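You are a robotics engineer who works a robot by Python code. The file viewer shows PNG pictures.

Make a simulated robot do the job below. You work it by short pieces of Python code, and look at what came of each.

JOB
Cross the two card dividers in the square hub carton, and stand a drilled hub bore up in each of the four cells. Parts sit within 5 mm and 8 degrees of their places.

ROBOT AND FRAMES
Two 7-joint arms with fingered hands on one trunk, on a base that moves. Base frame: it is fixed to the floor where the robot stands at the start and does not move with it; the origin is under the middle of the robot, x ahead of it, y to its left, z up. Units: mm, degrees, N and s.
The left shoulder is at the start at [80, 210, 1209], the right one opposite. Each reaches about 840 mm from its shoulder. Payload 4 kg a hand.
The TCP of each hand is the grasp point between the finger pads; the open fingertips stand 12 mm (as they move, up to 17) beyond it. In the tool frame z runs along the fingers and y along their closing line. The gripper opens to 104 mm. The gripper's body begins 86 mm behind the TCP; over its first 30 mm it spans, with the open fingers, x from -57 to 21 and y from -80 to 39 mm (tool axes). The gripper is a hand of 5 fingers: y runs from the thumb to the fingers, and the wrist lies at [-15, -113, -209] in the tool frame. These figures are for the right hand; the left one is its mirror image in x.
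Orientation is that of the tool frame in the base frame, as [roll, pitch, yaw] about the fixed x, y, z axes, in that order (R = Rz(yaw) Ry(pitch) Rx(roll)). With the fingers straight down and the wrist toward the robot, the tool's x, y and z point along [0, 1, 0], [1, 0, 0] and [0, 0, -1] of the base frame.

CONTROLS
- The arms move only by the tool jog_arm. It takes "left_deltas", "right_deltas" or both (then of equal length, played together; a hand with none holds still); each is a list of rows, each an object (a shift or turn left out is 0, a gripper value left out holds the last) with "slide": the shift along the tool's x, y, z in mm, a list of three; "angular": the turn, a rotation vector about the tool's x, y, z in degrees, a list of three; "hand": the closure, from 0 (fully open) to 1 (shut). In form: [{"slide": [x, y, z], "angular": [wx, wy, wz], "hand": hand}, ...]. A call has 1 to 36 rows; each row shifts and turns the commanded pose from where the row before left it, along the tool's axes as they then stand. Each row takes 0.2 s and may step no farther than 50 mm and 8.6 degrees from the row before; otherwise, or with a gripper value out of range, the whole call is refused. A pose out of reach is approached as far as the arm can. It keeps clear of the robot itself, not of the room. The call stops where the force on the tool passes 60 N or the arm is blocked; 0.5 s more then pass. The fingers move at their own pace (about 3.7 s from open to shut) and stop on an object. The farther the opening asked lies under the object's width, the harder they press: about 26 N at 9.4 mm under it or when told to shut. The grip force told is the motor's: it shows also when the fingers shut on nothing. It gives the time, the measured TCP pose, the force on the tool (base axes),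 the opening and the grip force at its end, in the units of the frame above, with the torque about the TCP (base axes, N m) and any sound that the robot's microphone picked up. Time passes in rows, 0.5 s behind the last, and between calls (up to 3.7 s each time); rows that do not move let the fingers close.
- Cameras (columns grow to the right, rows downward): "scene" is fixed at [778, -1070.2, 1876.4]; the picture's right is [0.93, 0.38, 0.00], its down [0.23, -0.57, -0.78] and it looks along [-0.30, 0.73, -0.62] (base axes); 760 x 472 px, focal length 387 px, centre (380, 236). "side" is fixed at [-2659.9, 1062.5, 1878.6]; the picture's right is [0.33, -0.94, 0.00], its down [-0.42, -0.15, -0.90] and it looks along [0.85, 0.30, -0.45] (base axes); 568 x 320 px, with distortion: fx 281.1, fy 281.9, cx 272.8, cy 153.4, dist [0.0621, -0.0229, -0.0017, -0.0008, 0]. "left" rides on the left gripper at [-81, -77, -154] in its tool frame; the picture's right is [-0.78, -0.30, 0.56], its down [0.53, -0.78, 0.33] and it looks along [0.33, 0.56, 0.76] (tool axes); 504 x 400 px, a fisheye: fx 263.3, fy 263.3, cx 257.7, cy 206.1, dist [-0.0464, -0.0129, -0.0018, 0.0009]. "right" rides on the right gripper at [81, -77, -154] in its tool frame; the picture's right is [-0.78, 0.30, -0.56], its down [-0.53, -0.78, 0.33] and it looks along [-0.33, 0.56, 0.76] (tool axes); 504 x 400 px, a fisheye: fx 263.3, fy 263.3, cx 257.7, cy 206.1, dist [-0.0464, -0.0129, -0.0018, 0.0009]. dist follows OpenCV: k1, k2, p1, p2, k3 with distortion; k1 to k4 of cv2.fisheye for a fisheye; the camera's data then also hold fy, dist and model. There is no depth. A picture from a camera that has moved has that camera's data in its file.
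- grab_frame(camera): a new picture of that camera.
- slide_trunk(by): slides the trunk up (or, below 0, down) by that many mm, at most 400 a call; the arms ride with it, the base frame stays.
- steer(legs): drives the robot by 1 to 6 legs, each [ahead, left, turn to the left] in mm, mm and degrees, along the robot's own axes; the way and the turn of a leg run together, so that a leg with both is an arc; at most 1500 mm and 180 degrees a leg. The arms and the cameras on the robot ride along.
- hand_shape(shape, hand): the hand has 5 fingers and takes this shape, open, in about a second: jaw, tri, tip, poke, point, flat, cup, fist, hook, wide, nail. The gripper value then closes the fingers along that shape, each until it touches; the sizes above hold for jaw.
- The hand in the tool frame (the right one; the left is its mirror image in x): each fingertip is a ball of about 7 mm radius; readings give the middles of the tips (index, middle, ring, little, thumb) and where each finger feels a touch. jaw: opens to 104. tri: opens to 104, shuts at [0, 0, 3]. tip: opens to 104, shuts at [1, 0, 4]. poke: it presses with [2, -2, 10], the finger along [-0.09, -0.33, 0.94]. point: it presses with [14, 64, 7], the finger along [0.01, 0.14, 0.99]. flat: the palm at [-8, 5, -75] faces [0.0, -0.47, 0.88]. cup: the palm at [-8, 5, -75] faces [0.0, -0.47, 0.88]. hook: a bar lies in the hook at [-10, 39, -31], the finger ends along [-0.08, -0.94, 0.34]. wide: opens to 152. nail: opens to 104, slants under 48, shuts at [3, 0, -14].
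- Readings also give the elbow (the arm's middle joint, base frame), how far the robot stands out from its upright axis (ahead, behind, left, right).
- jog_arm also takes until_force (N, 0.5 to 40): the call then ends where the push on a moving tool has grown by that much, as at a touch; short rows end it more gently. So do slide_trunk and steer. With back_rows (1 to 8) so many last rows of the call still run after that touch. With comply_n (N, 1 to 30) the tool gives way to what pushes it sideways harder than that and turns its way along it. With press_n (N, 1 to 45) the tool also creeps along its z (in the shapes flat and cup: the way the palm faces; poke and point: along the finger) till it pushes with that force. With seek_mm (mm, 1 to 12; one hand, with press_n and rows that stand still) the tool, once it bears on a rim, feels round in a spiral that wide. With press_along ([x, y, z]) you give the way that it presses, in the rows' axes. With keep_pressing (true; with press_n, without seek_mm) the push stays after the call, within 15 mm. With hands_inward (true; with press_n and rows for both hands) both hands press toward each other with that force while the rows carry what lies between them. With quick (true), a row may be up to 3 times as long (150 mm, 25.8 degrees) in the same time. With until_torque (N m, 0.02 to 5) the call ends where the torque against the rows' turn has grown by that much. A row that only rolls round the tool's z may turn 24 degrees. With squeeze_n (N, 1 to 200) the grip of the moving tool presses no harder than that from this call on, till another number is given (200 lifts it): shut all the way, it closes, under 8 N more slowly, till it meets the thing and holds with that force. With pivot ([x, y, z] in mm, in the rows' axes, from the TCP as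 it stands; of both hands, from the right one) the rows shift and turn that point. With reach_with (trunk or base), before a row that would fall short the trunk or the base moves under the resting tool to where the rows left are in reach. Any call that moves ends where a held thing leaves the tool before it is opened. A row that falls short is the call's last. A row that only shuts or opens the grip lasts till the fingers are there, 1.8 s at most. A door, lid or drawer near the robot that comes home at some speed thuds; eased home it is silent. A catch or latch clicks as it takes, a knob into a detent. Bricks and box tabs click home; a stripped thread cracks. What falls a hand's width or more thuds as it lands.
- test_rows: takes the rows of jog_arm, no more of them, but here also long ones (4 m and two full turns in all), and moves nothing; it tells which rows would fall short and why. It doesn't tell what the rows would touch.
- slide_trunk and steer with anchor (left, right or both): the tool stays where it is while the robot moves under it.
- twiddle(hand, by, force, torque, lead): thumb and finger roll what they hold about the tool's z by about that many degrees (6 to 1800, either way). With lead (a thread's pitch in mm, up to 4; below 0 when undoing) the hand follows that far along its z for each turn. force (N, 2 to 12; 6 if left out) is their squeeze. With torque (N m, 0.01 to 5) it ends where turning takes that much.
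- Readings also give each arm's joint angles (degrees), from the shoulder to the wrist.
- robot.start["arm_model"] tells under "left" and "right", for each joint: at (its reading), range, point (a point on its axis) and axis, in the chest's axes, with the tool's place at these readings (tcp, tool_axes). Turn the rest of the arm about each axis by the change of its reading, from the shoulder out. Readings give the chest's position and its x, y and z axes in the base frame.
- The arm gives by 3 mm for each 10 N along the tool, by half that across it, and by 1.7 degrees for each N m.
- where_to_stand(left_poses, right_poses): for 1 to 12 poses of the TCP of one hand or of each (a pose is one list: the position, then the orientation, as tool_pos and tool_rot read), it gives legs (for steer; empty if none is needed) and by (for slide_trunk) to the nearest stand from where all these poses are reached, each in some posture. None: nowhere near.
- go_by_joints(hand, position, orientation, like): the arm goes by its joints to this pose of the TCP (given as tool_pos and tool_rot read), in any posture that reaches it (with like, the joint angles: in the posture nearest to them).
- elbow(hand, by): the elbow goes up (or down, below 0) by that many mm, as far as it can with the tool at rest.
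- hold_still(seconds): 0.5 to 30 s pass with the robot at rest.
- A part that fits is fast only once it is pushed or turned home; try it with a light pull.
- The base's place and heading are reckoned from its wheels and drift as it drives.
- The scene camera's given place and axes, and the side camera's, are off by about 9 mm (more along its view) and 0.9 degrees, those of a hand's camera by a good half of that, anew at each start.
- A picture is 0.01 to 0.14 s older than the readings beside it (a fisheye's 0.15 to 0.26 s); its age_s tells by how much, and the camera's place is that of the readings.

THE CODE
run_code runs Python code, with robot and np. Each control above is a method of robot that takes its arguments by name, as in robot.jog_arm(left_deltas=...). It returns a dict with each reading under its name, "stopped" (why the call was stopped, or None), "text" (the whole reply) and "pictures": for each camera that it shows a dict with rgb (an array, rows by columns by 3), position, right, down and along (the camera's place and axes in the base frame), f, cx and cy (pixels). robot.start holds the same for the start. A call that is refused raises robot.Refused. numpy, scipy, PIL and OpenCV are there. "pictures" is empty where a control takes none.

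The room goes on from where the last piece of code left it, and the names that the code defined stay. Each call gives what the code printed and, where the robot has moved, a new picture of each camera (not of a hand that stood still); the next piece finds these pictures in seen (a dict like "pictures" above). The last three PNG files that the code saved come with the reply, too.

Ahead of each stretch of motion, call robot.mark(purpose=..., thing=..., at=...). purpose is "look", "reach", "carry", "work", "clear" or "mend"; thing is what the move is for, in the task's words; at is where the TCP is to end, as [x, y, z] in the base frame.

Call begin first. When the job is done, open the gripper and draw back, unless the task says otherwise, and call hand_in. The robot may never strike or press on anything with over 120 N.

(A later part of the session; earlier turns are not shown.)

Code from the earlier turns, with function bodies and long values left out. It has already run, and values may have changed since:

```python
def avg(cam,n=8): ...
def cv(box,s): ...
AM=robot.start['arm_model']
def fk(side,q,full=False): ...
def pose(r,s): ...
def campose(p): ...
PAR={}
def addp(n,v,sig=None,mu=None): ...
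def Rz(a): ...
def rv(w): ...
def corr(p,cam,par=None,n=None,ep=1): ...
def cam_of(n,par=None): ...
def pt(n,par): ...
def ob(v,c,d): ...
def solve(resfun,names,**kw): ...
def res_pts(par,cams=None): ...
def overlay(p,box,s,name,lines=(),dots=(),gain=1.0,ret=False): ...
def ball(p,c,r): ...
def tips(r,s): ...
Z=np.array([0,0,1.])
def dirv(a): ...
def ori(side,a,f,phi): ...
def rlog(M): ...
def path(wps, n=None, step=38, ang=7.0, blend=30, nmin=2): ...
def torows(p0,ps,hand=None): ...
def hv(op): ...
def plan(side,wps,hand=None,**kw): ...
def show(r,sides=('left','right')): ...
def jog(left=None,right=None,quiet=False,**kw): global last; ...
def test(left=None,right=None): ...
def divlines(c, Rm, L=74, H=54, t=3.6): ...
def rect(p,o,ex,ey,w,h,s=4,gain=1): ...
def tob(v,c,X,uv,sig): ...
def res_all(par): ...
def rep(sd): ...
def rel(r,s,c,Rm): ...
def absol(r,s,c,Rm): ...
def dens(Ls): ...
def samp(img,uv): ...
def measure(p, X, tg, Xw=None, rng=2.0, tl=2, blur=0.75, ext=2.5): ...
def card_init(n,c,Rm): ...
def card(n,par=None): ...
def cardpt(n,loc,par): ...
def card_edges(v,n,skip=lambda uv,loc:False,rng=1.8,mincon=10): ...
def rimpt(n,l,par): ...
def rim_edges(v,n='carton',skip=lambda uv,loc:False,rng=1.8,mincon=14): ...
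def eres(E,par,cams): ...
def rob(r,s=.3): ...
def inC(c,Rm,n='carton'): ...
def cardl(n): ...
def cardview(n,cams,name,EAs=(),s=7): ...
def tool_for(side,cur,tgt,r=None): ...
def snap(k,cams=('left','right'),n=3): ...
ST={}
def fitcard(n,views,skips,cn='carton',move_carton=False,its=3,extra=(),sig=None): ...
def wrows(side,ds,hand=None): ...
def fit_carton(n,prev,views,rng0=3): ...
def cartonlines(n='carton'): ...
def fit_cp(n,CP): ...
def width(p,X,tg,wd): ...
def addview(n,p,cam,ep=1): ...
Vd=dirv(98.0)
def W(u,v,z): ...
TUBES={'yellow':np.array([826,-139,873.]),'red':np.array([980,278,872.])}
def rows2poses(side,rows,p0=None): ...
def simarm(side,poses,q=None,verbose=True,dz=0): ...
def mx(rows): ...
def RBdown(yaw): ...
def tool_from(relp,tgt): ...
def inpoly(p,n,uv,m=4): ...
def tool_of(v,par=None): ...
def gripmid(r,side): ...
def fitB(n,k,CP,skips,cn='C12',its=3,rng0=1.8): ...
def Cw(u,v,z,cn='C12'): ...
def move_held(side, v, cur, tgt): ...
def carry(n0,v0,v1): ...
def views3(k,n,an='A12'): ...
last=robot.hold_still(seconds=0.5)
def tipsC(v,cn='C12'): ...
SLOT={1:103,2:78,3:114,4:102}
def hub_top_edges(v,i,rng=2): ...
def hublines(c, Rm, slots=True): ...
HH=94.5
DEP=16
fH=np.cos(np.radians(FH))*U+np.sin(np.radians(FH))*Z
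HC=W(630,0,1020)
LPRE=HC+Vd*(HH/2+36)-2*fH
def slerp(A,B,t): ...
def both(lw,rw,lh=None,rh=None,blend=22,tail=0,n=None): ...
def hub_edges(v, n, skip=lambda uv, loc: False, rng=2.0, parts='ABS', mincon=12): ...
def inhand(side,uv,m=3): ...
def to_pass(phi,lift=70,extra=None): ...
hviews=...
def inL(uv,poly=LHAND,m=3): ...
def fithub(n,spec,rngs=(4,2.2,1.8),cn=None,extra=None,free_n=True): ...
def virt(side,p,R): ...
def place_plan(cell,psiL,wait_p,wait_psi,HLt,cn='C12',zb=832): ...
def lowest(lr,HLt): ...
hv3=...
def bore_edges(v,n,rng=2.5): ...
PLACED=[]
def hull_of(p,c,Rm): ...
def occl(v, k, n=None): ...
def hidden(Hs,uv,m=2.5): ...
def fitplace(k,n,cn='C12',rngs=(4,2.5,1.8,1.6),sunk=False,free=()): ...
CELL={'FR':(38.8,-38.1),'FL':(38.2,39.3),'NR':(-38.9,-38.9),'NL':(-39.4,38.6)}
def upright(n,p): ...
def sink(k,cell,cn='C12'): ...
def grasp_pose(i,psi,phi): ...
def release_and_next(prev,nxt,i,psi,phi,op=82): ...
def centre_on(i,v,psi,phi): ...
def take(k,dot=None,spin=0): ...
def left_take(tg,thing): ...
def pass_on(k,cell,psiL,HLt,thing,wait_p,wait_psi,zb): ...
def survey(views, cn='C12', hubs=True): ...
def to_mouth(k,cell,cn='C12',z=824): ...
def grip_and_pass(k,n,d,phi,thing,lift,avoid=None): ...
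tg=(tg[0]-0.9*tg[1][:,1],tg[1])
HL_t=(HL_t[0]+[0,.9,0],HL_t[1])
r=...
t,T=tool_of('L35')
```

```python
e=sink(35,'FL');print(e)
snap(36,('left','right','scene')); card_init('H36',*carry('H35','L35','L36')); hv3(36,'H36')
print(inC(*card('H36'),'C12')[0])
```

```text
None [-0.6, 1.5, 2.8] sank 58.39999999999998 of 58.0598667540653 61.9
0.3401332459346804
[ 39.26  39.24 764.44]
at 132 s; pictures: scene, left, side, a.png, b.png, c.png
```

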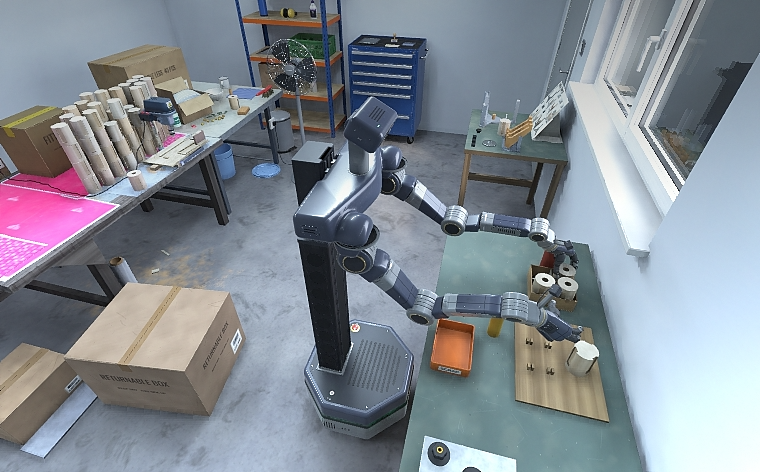

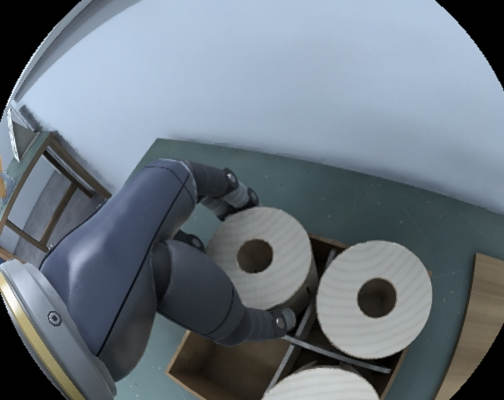

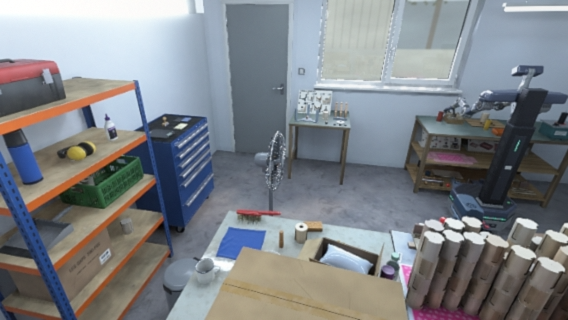

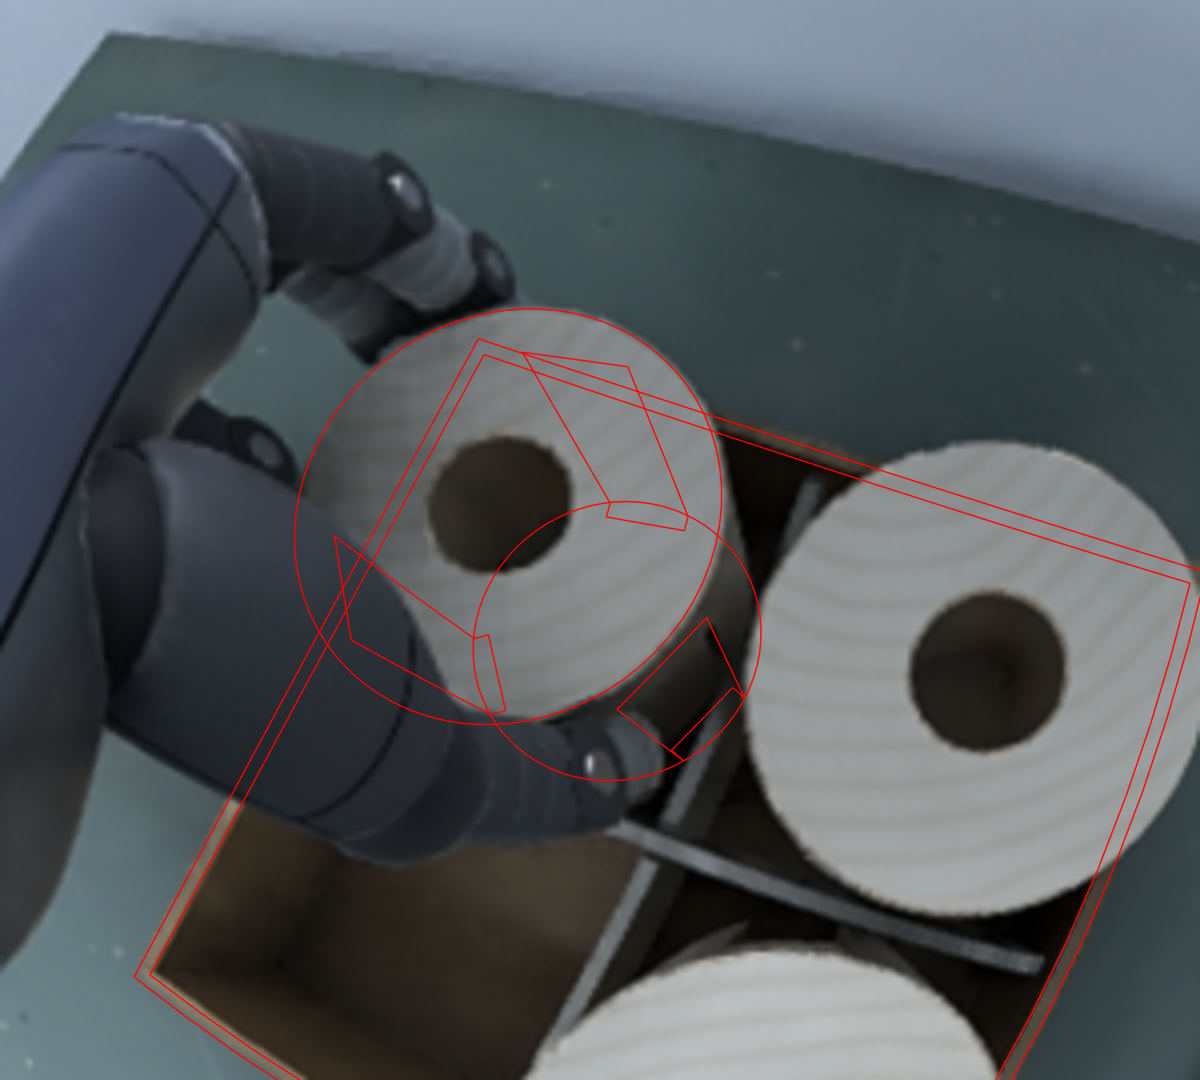

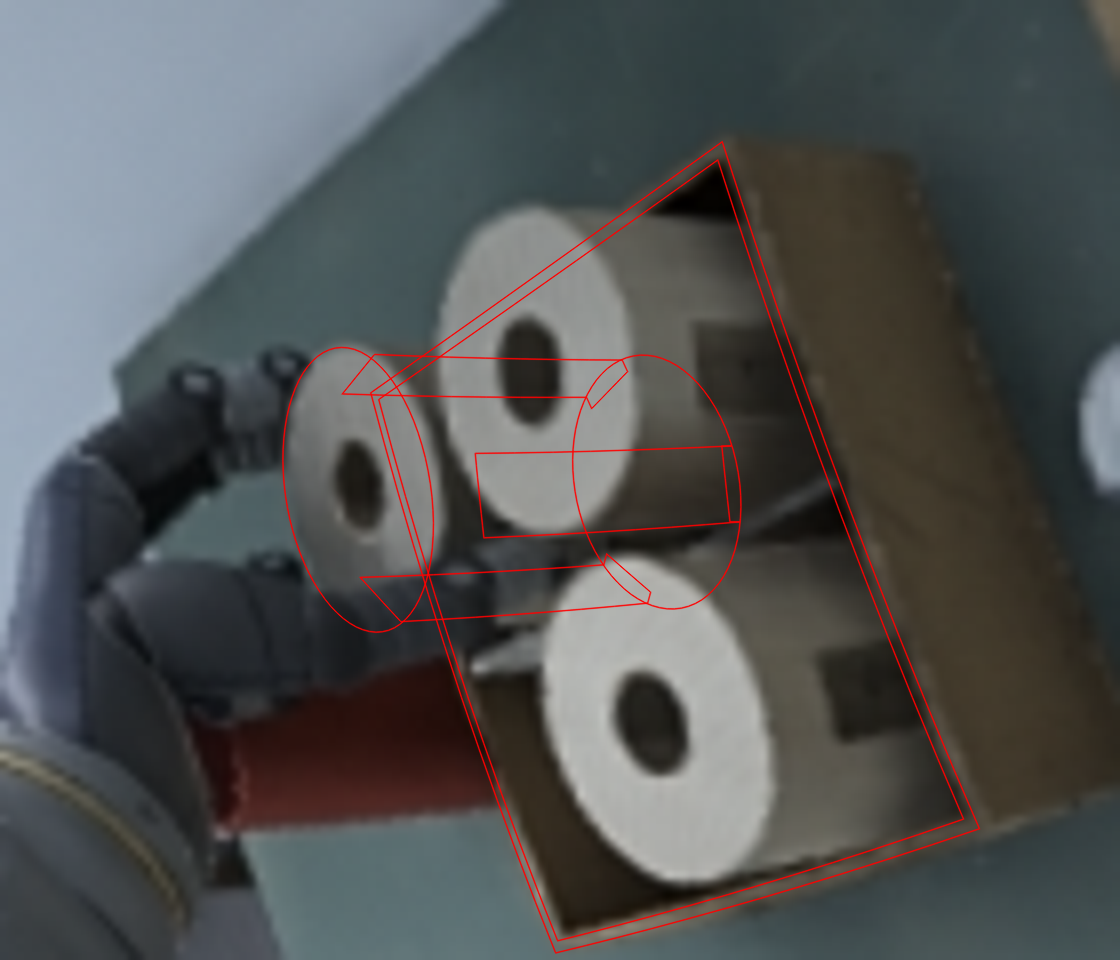

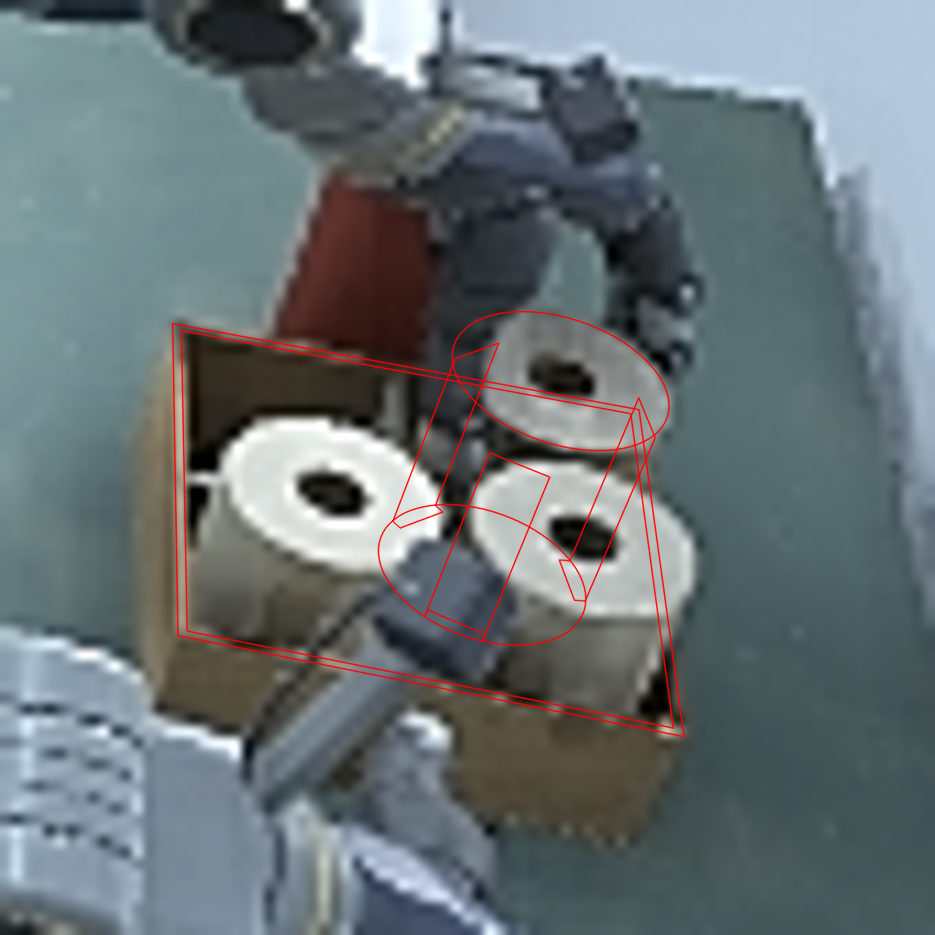

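```python
print(SLOT, pt('hub2',PAR), LPRE, DEP, fH)
```

```text
{1: 103, 2: 78, 3: 114, 4: 102} [1098.77 -182.15  865.31] [ 906.66   48.89 1018.85] 16 [0.81 0.11 0.57]
at 132 s; pictures: none, as the robot has not moved
```

```python
def lin(a,b,n=12):
    return [(a[0]+(b[0]-a[0])*s,slerp(a[1],b[1],s)) for s in np.linspace(0,1,n+1)[1:]]
cur=pose(last,'right')
print(AM['right']['range'])
for psi,phi in [(14,44),(14,48),(16,48),(18,46),(18,50),(14,52),(78,40),(82,38)]:
    pG,TG=grasp_pose(2,psi,phi);print('==',psi,phi,pG)
    Q,info=simarm('right',lin(cur,(pG+64*Z,TG))+lin((pG+64*Z,TG),(pG,TG),4))
    RHo=ori('right',Vd,fH,phi);pR=HC-Vd*(HH/2-DEP)-2*fH+2.5*RHo[:,1]
    Q2,info=simarm('right',lin((pG,TG),(pG+85*Z,TG),4)+lin((pG+85*Z,TG),(pR,RHo),16),q=Q[-1])
```

```text
[[-107.0, 107.0], [-66.0, 124.0], [-147.0, 147.0], [2.0, 147.0], [-164.0, 164.0], [-115.0, 115.0], [-172.0, 172.0]]
== 14 44 [1097.38 -184.87  849.31]
right err 0.0 tube clr 71 elbow z 931 wrist z 989 
  min [-15.  47.   4.  23. -55. -70.  62.] max [ -8.  64.  20.  74.  11. -58. 130.] end [-14.  63.   4.  23. -55. -58. 130.]
right err 0.0 tube clr 74 elbow z 879 wrist z 1011 
  min [-35.  29.   5.  26. -54. -69. 104.] max [-15.  66.  39.  93.  37. -55. 126.] end [-35.  29.  39.  93.  37. -55. 105.]
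== 14 48 [1097.38 -184.87  849.31]
right err 0.0 tube clr 59 elbow z 930 wrist z 978 
  min [-16.  47.   6.  27. -58. -70.  62.] max [ -8.  61.  20.  74.  11. -56. 133.] end [-15.  59.   6.  27. -58. -56. 133.]
right err 0.0 tube clr 72 elbow z 874 wrist z 999 
  min [-36.  26.   6.  30. -57. -65. 108.] max [-15.  63.  37.  94.  36. -50. 129.] end [-36.  26.  37.  94.  36. -50. 110.]
== 16 48 [1097.48 -184.91  849.31]
right err 0.0 tube clr 57 elbow z 930 wrist z 978 
  min [-16.  47.   6.  29. -57. -70.  62.] max [ -8.  60.  20.  74.  11. -55. 130.] end [-15.  58.   6.  29. -57. -55. 130.]
right err 0.0 tube clr 71 elbow z 874 wrist z 999 
  min [-36.  26.   7.  33. -55. -65. 106.] max [-15.  61.  37.  94.  36. -50. 126.] end [-36.  26.  37.  94.  36. -50. 110.]
== 18 46 [1097.58 -184.96  849.31]
right err 0.0 tube clr 61 elbow z 931 wrist z 984 
  min [-15.  47.   6.  30. -54. -70.  61.] max [ -8.  60.  20.  74.  11. -55. 125.] end [-14.  58.   6.  30. -54. -55. 125.]
right err 0.0 tube clr 73 elbow z 876 wrist z 1005 
  min [-35.  28.   6.  33. -52. -66. 103.] max [-14.  62.  38.  93.  37. -52. 121.] end [-35.  28.  38.  93.  37. -52. 107.]
== 18 50 [1097.58 -184.96  849.31]
right err 0.0 tube clr 50 elbow z 929 wrist z 972 
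  min [-16.  46.   7.  33. -57. -70.  61.] max [ -8.  58.  20.  74.  11. -52. 128.] end [-15.  55.   7.  33. -57. -52. 128.]
right err 0.0 tube clr 64 elbow z 872 wrist z 994 
  min [-36.  25.   8.  36. -55. -62. 106.] max [-15.  59.  36.  94.  35. -47. 124.] end [-36.  25.  36.  94.  35. -47. 113.]
== 14 52 [1097.38 -184.87  849.31]
right err 0.0 tube clr 47 elbow z 928 wrist z 966 
  min [-17.  46.   7.  29. -62. -70.  62.] max [ -8.  59.  20.  74.  11. -54. 137.] end [-16.  57.   7.  29. -62. -54. 137.]
right err 0.0 tube clr 61 elbow z 870 wrist z 988 
  min [-36.  25.   8.  33. -60. -61. 112.] max [-16.  60.  35.  94.  33. -44. 132.] end [-36.  25.  35.  94.  33. -44. 116.]
== 78 40 [1100.6  -184.58  849.31]
right err 0.0 tube clr 138 elbow z 935 wrist z 1000 
  min [ -5.  48.  11.  23.  16. -71.   9.] max [  4.  66.  20.  71.  23. -44.  55.] end [  4.  64.  13.  23.  23. -44.   9.]
right err 0.0 tube clr 77 elbow z 885 wrist z 1021 
  min [-33.  31.  11.  27.  19. -71.  12.] max [  4.  67.  40.  91.  38. -47. 100.] end [-33.  31.  40.  91.  38. -61. 100.]
== 82 38 [1100.77 -184.45  849.31]
right err 0.0 tube clr 143 elbow z 936 wrist z 1005 
  min [ -5.  48.  11.  17.  16. -71.   3.] max [  5.  69.  20.  71.  25. -44.  54.] end [  5.  67.  13.  17.  25. -44.   3.]
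right err 0.0 tube clr 78 elbow z 887 wrist z 1026 
  min [-32.  32.  10.  21.  21. -73.   6.] max [  5.  70.  40.  91.  39. -47.  98.] end [-32.  32.  40.  91.  39. -63.  98.]
at 132 s; pictures: none, as the robot has not moved
```

```python
for k in range(17,37):
    v='R%d'%k
    if v in ST:
        t,T=tool_of(v);print(v,t.round(),'lean %.0f'%np.degrees(np.arccos(-T[2,2])),'heading %.0f'%np.degrees(np.arctan2(T[1,2],T[0,2])),ST[v].get('right_opening'),ST[v].get('right_joint angles'))
import PIL.Image as Im
p=cam_of('R33');print(p.keys())
overlay(cam_of('L33'),(100,60,460,400),3,'a.png',hublines(*card('H33')))
overlay(cam_of('R32'),(100,60,460,400),3,'b.png',[])
```

```text
R17 [ 958. -154.  970.] lean 40 heading 98 86.8 [2.5, 51.3, 9.1, 71.6, 30.9, -85.6, 11.8]
R18 [ 958. -154.  970.] lean 40 heading 98 86.8 [2.5, 51.3, 9.1, 71.6, 30.9, -85.6, 11.8]
R19 [ 958. -154.  970.] lean 40 heading 98 86.8 [2.5, 51.3, 9.1, 71.6, 30.9, -85.6, 11.8]
R20 [ 959. -154.  970.] lean 40 heading 98 86.8 [2.5, 51.3, 9.1, 71.6, 30.9, -85.6, 11.8]
R21 [1075.  -70.  851.] lean 40 heading 39 86.8 [-19.1, 58.2, 1.6, 33.5, -38.9, -51.8, 104.3]
R22 [1074.  -73.  849.] lean 40 heading 39 65.0 [-19.1, 57.3, 1.7, 34.5, -38.7, -52.0, 103.9]
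R23 [ 925.  -68. 1017.] lean 112 heading 63 64.8 [-31.0, 29.4, 36.6, 92.5, 39.3, -60.2, 101.8]
R24 [1001. -198.  965.] lean 65 heading 73 87.1 [-2.4, 45.1, 19.9, 77.0, 18.9, -76.1, 56.1]
R25 [1001. -197.  965.] lean 65 heading 73 87.1 [-2.4, 45.1, 19.9, 77.1, 18.9, -76.1, 56.1]
R26 [1001. -199.  965.] lean 65 heading 73 87.1 [-2.4, 45.1, 19.9, 77.0, 18.9, -76.1, 56.1]
R27 [1011. -337.  848.] lean 40 heading 39 87.1 [2.3, 32.9, 13.2, 76.2, -10.6, -56.0, 58.2]
R28 [ 927.  -65. 1016.] lean 111 heading 63 63.9 [-30.9, 29.7, 35.7, 92.1, 38.3, -59.5, 102.6]
R29 [1010. -195.  965.] lean 65 heading 74 86.4 [-1.5, 46.6, 19.2, 73.7, 20.1, -74.9, 54.5]
R30 [1010. -195.  965.] lean 65 heading 74 86.4 [-1.5, 46.6, 19.2, 73.7, 20.1, -74.9, 54.5]
R31 [1011. -197.  965.] lean 65 heading 74 86.4 [-1.5, 46.7, 19.2, 73.7, 20.1, -74.9, 54.5]
R32 [1128. -293.  848.] lean 42 heading 49 86.4 [6.7, 57.2, 10.1, 34.4, -1.5, -37.6, 47.7]
R33 [ 927.  -65. 1018.] lean 112 heading 61 63.3 [-34.7, 29.6, 39.7, 93.0, 37.2, -58.0, 103.1]
R34 [1009. -165.  965.] lean 65 heading 72 87.3 [-6.7, 46.3, 21.0, 74.8, 16.0, -72.8, 58.2]
R35 [1009. -165.  965.] lean 65 heading 73 87.3 [-6.7, 46.4, 21.0, 74.7, 16.0, -72.8, 58.2]
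R36 [1009. -167.  965.] lean 65 heading 72 87.3 [-6.7, 46.4, 21.0, 74.6, 16.0, -72.8, 58.2]
dict_keys(['f', 'cx', 'cy', 'fy', 'dist', 'model', 'rgb', 'position', 'right', 'down', 'along'])
at 132 s; pictures: a.png, b.png
```

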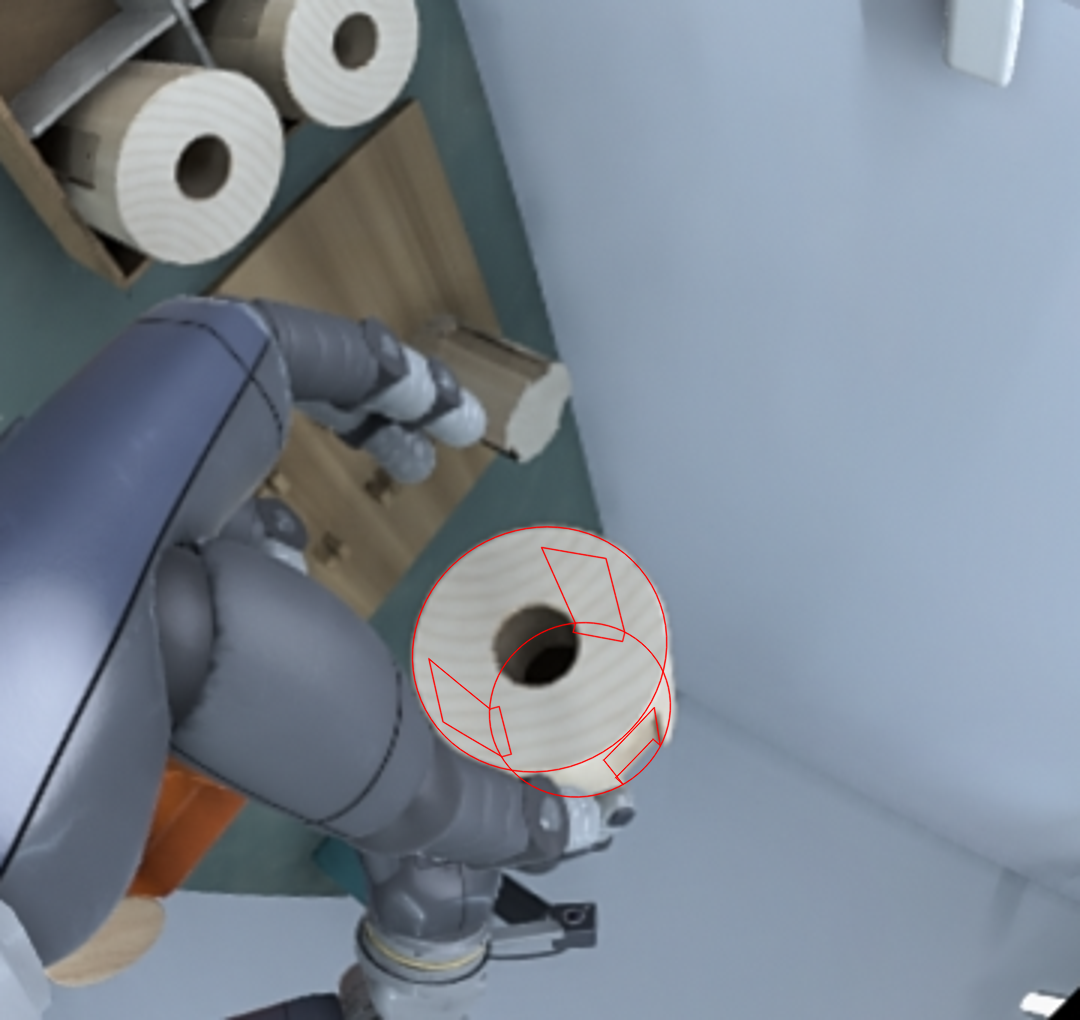

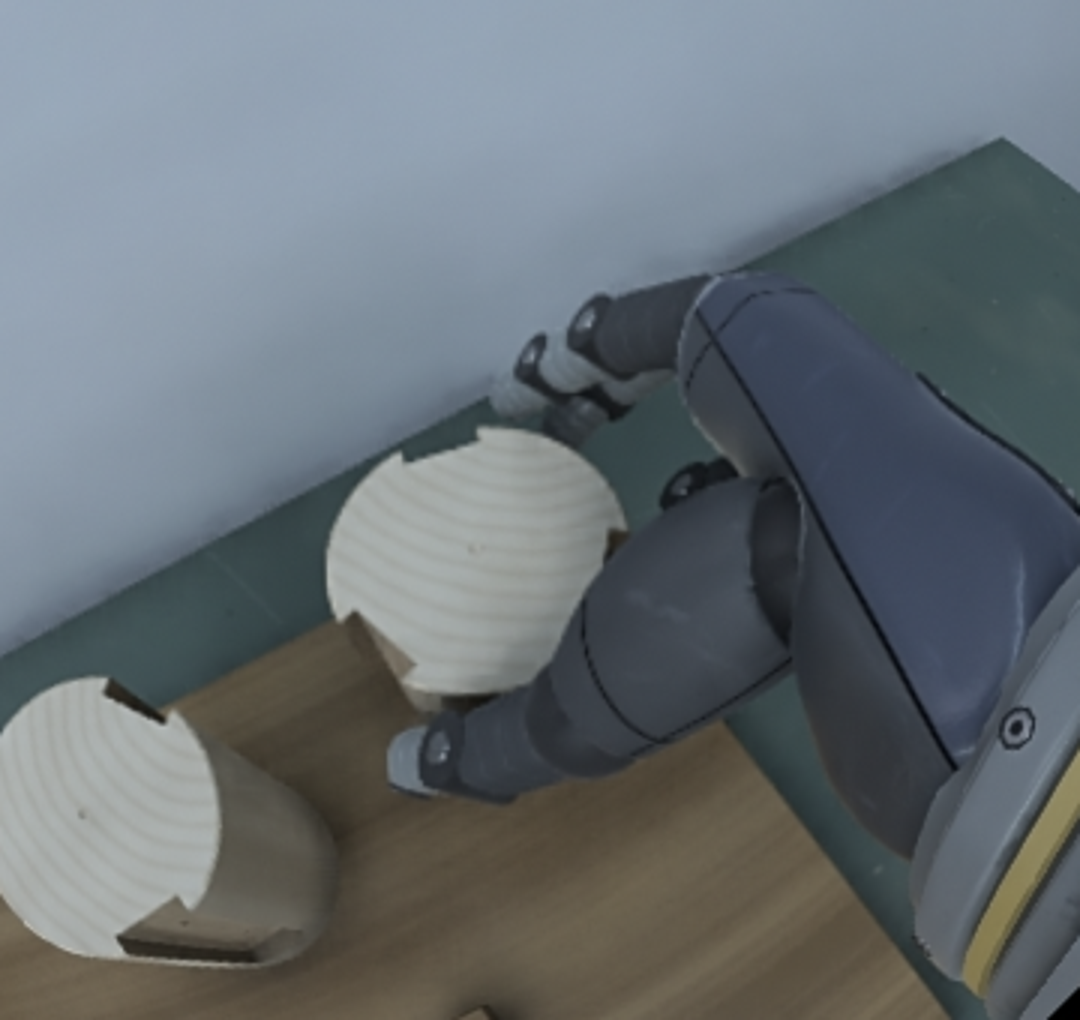

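```python
curL=pose(last,'left')
for ph in (21,24,28):
  for ps in (-35,-40):
    Lo=ori('left',-Vd,fH,ph);TL=ori('left',-Z,dirv(ps),ph);pL=Cw(*CELL['NL'],765.5+HH-DEP)+3.0*TL[:,1]
    print('==',ph,ps)
    Q,_=simarm('left',lin(curL,(LPRE,Lo)),verbose=False)
    Q,_=simarm('left',lin((LPRE,Lo),(pL+120*Z,TL))+lin((pL+120*Z,TL),(pL,TL),5),q=Q[-1])
    print(np.array([inC(pL+TL@np.array(x),np.eye(3),'C12')[0] for x in last['left_fingertips']+[[-9,55,3],[9,55,3],[0,68,-35],[20,68,-35],[58,41,-30]]]).round().tolist())
print({k:inC(v,np.eye(3),'C12')[0] for k,v in TUBES.items()})
```

```text
== 21 -35
left err 0.0 tube clr 61 elbow z 917 wrist z 1034 
  min [ -6.  43. -17.  62. -10. -92.  61.] max [  4.  58.  23.  80.  42. -71.  84.] end [  4.  47. -17.  62. -10. -71.  65.]
[[-7.0, 62.0, 843.0], [-19.0, 73.0, 837.0], [-75.0, 68.0, 896.0], [-87.0, 76.0, 897.0], [-64.0, 8.0, 842.0], [6.0, 76.0, 844.0], [-7.0, 87.0, 838.0], [-3.0, 101.0, 877.0], [-17.0, 113.0, 870.0], [-60.0, 114.0, 851.0]]
== 21 -40
left err 0.0 tube clr 58 elbow z 917 wrist z 1034 
  min [ -6.  43. -16.  62.  -6. -92.  55.] max [  6.  58.  23.  80.  42. -69.  84.] end [  6.  46. -16.  62.  -6. -69.  59.]
[[-5.0, 59.0, 843.0], [-16.0, 71.0, 837.0], [-72.0, 71.0, 896.0], [-83.0, 80.0, 897.0], [-66.0, 10.0, 842.0], [9.0, 72.0, 844.0], [-3.0, 84.0, 838.0], [3.0, 97.0, 877.0], [-10.0, 111.0, 870.0], [-53.0, 116.0, 851.0]]
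== 24 -35
left err 0.0 tube clr 60 elbow z 910 wrist z 1029 
  min [ -7.  41. -15.  64.  -9. -90.  61.] max [  4.  56.  23.  82.  42. -69.  86.] end [  4.  45. -15.  64.  -9. -69.  65.]
[[-7.0, 62.0, 843.0], [-19.0, 72.0, 837.0], [-77.0, 70.0, 893.0], [-89.0, 78.0, 894.0], [-64.0, 8.0, 842.0], [6.0, 76.0, 845.0], [-7.0, 87.0, 838.0], [-4.0, 102.0, 876.0], [-18.0, 114.0, 868.0], [-60.0, 114.0, 848.0]]
== 24 -40
left err 0.0 tube clr 57 elbow z 910 wrist z 1029 
  min [ -7.  41. -14.  64.  -5. -90.  55.] max [  6.  56.  23.  82.  43. -67.  86.] end [  6.  44. -14.  64.  -5. -67.  58.]
[[-5.0, 59.0, 843.0], [-16.0, 70.0, 837.0], [-74.0, 73.0, 893.0], [-85.0, 82.0, 894.0], [-66.0, 10.0, 842.0], [9.0, 72.0, 845.0], [-3.0, 84.0, 838.0], [1.0, 98.0, 876.0], [-11.0, 111.0, 868.0], [-54.0, 116.0, 848.0]]
== 28 -35
left err 0.0 tube clr 59 elbow z 902 wrist z 1022 
  min [ -8.  38. -12.  66.  -9. -87.  61.] max [  4.  54.  24.  85.  43. -65.  89.] end [  4.  42. -12.  66.  -9. -65.  65.]
[[-7.0, 62.0, 844.0], [-19.0, 72.0, 836.0], [-79.0, 72.0, 890.0], [-91.0, 80.0, 890.0], [-64.0, 8.0, 842.0], [5.0, 77.0, 846.0], [-7.0, 87.0, 837.0], [-6.0, 103.0, 875.0], [-19.0, 115.0, 866.0], [-60.0, 115.0, 843.0]]
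== 28 -40
left err 0.0 tube clr 55 elbow z 902 wrist z 1022 
  min [ -8.  38. -11.  66.  -4. -87.  55.] max [  5.  54.  24.  84.  43. -64.  88.] end [  5.  42. -11.  66.  -4. -64.  57.]
[[-5.0, 59.0, 844.0], [-16.0, 70.0, 836.0], [-76.0, 75.0, 890.0], [-87.0, 84.0, 890.0], [-66.0, 10.0, 842.0], [9.0, 72.0, 846.0], [-2.0, 84.0, 837.0], [-0.0, 100.0, 875.0], [-12.0, 113.0, 866.0], [-54.0, 116.0, 843.0]]
{'yellow': array([-195.51, -254.34,  871.88]), 'red': array([ -4.16, 144.41, 871.01])}
at 132 s; pictures: none, as the robot has not moved
```

```python
card_init('P3',Cw(*CELL['FL'],765.5),upright('H35',0)[1]); PLACED.append('P3')
PHL=21; LHo=ori('left',-Vd,fH,PHL)
r=release_and_next("third drilled hub","fourth drilled hub",2,15,45,op=80)
if r is not None:
    snap(37,('left','right','scene')); n2,d=centre_on(2,'R37',15,45)
    survey(['L37','S37'])
```

```text
None 80.1 [-0.7, -0.3, 0.8] None
(17, np.float64(29.1), np.float64(7.0)) (17, np.float64(23.1), np.float64(4.3))
left err 0.0 tube clr 38 elbow z 915 wrist z 1043 
  min [ -5.  42. -12.  33.  -8. -90.  57.] max [  3.  65.  30.  79.  47. -58.  83.] end [ -5.  42.  30.  79.  47. -90.  83.]
right err 0.0 tube clr 66 elbow z 930 wrist z 987 
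  min [-15.  47.   5.  26. -55. -72.  59.] max [ -7.  62.  21.  74.  14. -57. 128.] end [-14.  61.   5.  26. -55. -57. 128.]
every row is in reach
None [-0.1, -0.3, 0.8] [-14.4, 60.4, 4.1, 26.2, -54.6, -57.7, 129.0]
H2_R37 [ 0.08 -0.36 -0.74 -0.   -0.   -0.  ] [0.22 0.42 0.51 0.01 0.01 0.01] 24 0.10938426474591924
shift [-3.19 -0.21  2.13]
[('L37', 25, 0.06), ('L37', 20, 0.07), ('L37', 48, 0.1), ('L37', 24, 0.1), ('L37', 38, 0.17), ('L37', 24, 0.11), ('L37', 53, 0.1), ('L37', 24, 0.05), ('S37', 18, 0.15), ('S37', 23, 0.15), ('S37', 39, 0.11)]
cross (B u, B yaw, A v, A yaw) [-0.68  0.89  0.7   0.96] [0.37 0.38 0.42 0.46]
P1 [ 39.23 -38.24 765.21] [0.37 0.59 0.71]
P2 [-39.62 -39.62 765.21] [0.4  0.42 0.66]
P3 [ 36.74  38.54 765.17] [0.24 0.44 0.61]
at 138 s; pictures: scene, right, left, side, a.png
```

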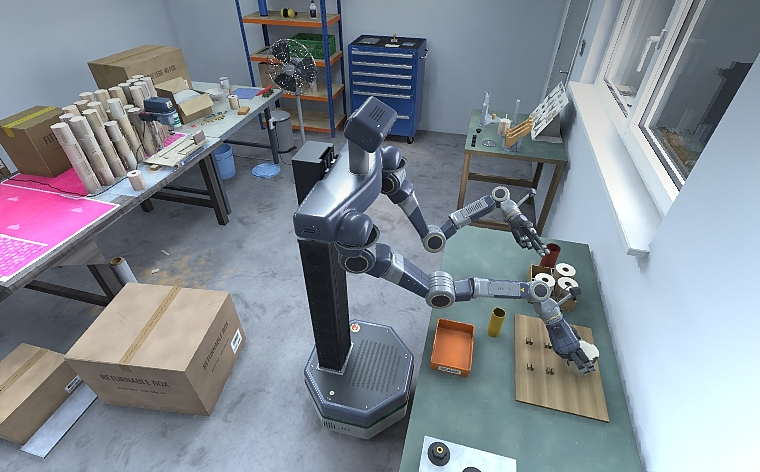

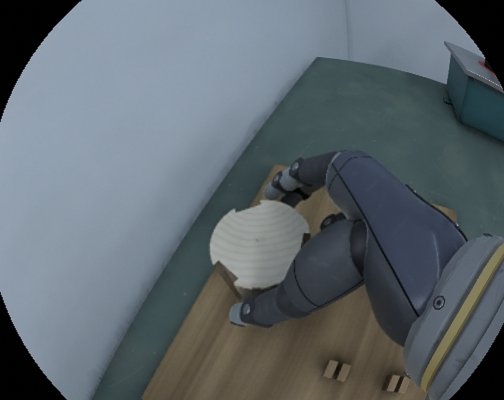

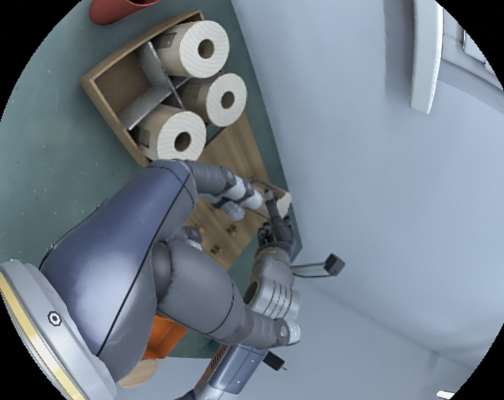

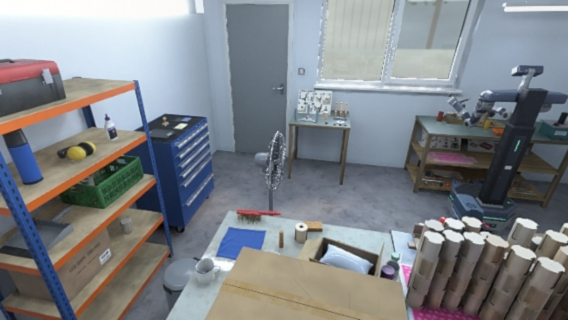

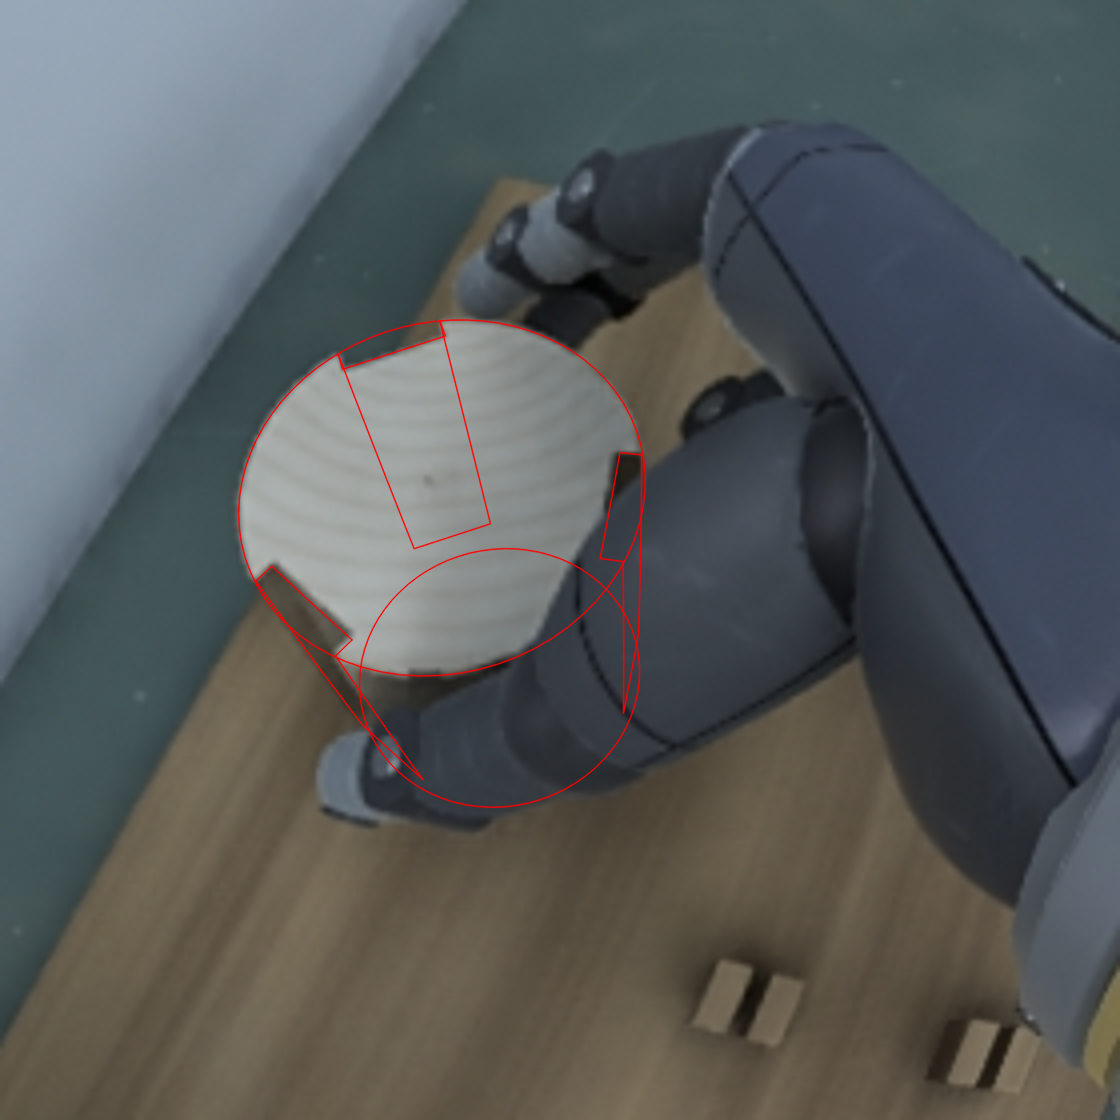

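```python
r=grip_and_pass(37,n2,d,45,"fourth drilled hub",70)
if r is not None:
    tg,HL_t=take(38); hviews(38,'H38')
```

```text
None 63.0 [[7.1, 32.6, 4.0], [-8.6, 32.3, 3.8], None, None, [0.1, -37.2, 2.9]] [0.1, 0.2, -0.1]
(19, np.float64(2.6), np.float64(0.0)) (19, np.float64(31.9), np.float64(6.7))
left err 0.0 tube clr 164 elbow z 908 wrist z 1059 
  min [ -9.  40.  27.  79.  46. -89.  83.] max [ -4.  42.  28.  81.  48. -84.  86.] end [ -9.  40.  27.  81.  46. -84.  86.]
right err 0.0 tube clr 74 elbow z 876 wrist z 1002 
  min [-33.  27.   5.  30. -53. -67. 105.] max [-15.  60.  36.  93.  38. -54. 125.] end [-33.  27.  36.  93.  38. -54. 107.]
every row is in reach
None 63.2 [-0.12, 0.53, -1.43]
[('L38', 30, 0.13), ('R38', 17, 0.41)]
H38 [-0.31 -1.14 -0.19 -0.27  0.05  0.  ] [0.68 0.76 0.65 0.67 0.65 0.01]
n_L38 [-0.14  0.16 -0.1  -0.03 -0.03  0.01] [0.57 0.57 0.58 0.13 0.13 0.13]
n_R38 [-0.06 -0.08 -0.06  0.02 -0.01  0.  ] [0.54 0.53 0.58 0.12 0.12 0.13]
[('L38', 28, 0.14), ('R38', 16, 0.31)]
H38 [-0.08 -1.74 -0.49  0.62  0.2  -0.  ] [0.62 0.63 0.58 0.49 0.49 0.01]
n_L38 [-0.37  0.34  0.04 -0.06 -0.08  0.03] [0.55 0.55 0.54 0.12 0.12 0.13]
n_R38 [-0.23 -0.06  0.02  0.02 -0.04  0.01] [0.53 0.52 0.55 0.12 0.12 0.13]
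move [  1.8    3.89 -50.63] [-0.3  -0.32 -0.07]
at 144 s; pictures: scene, right, left, side, a.png, b.png
```

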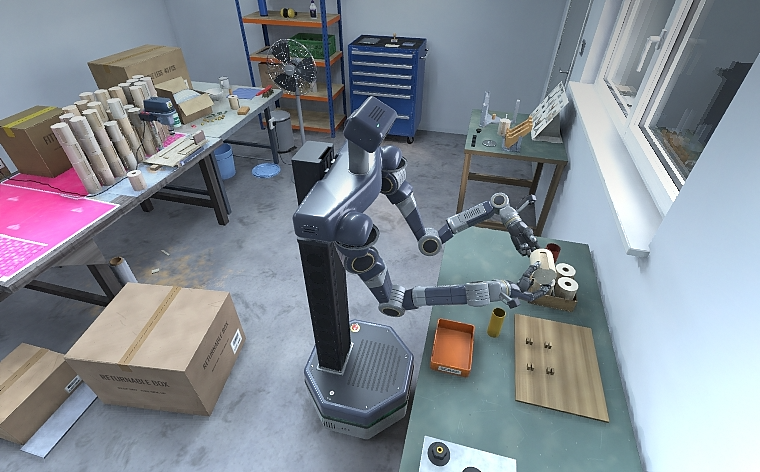

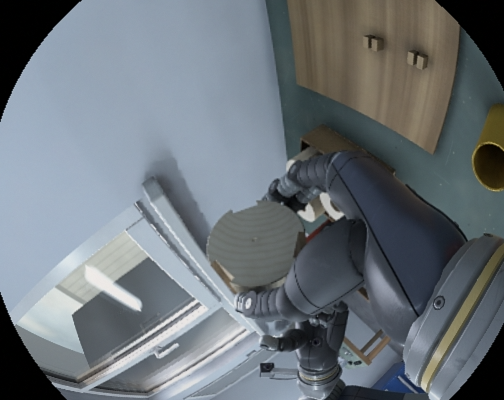

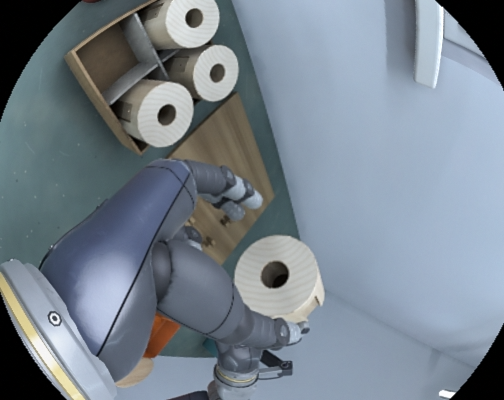

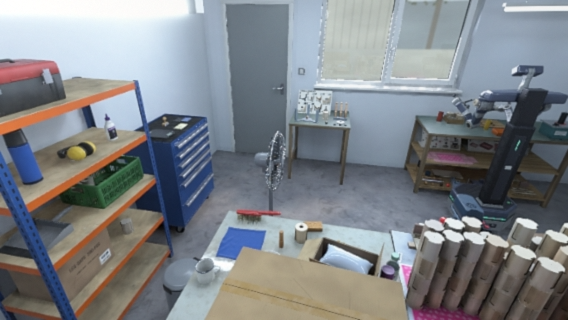

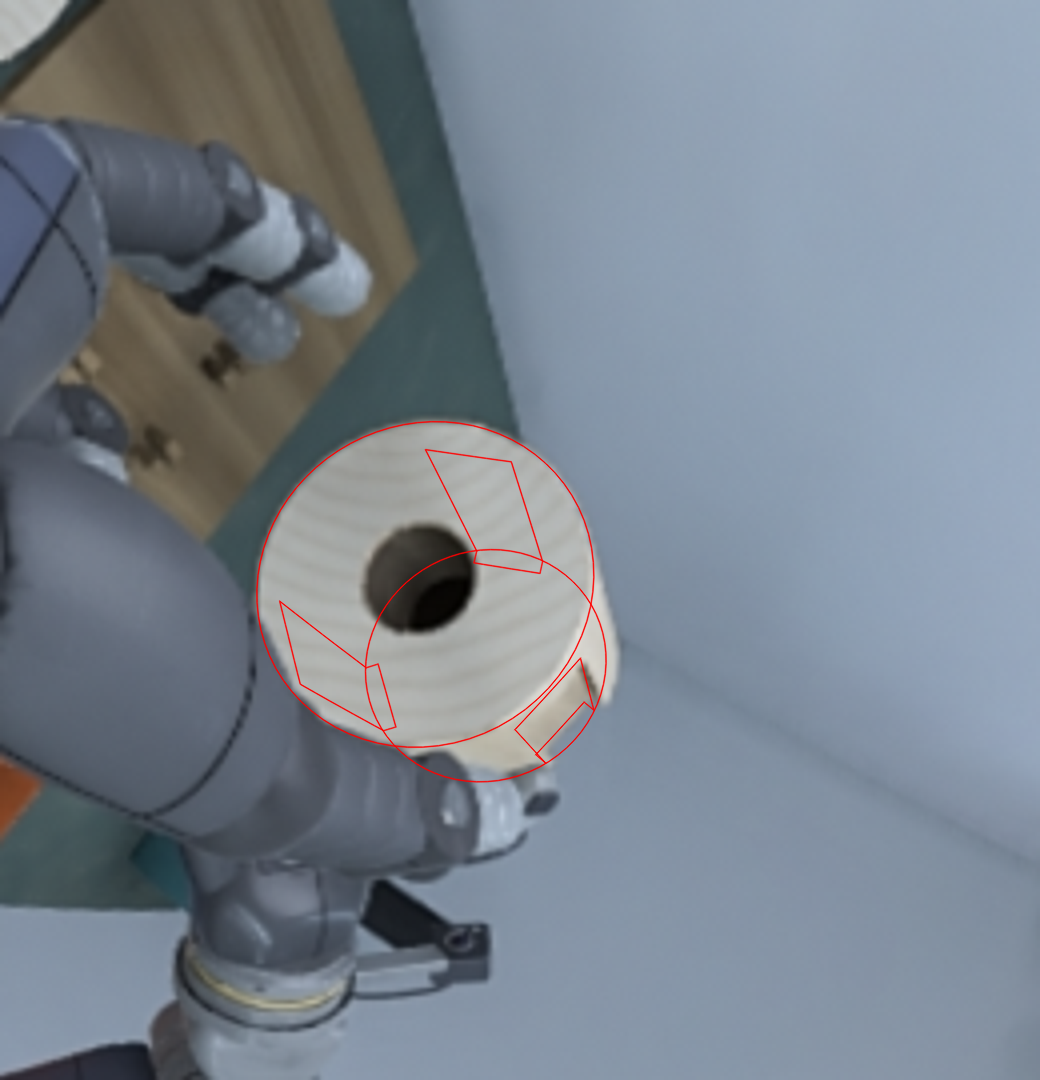

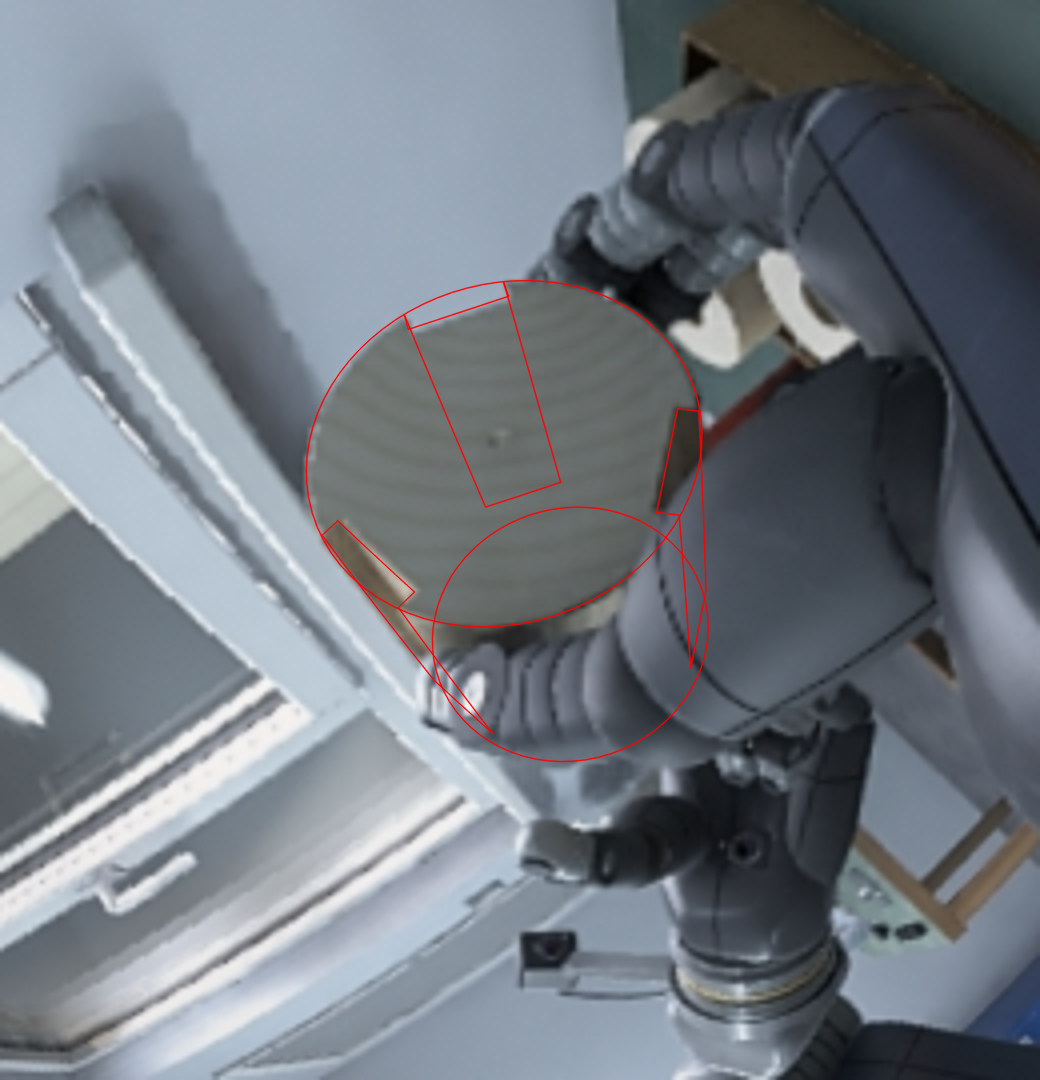

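```python
overlay(cam_of('L38'),(225,225,340,350),9,'a.png',[])
```

```text
at 144 s; pictures: a.png
```

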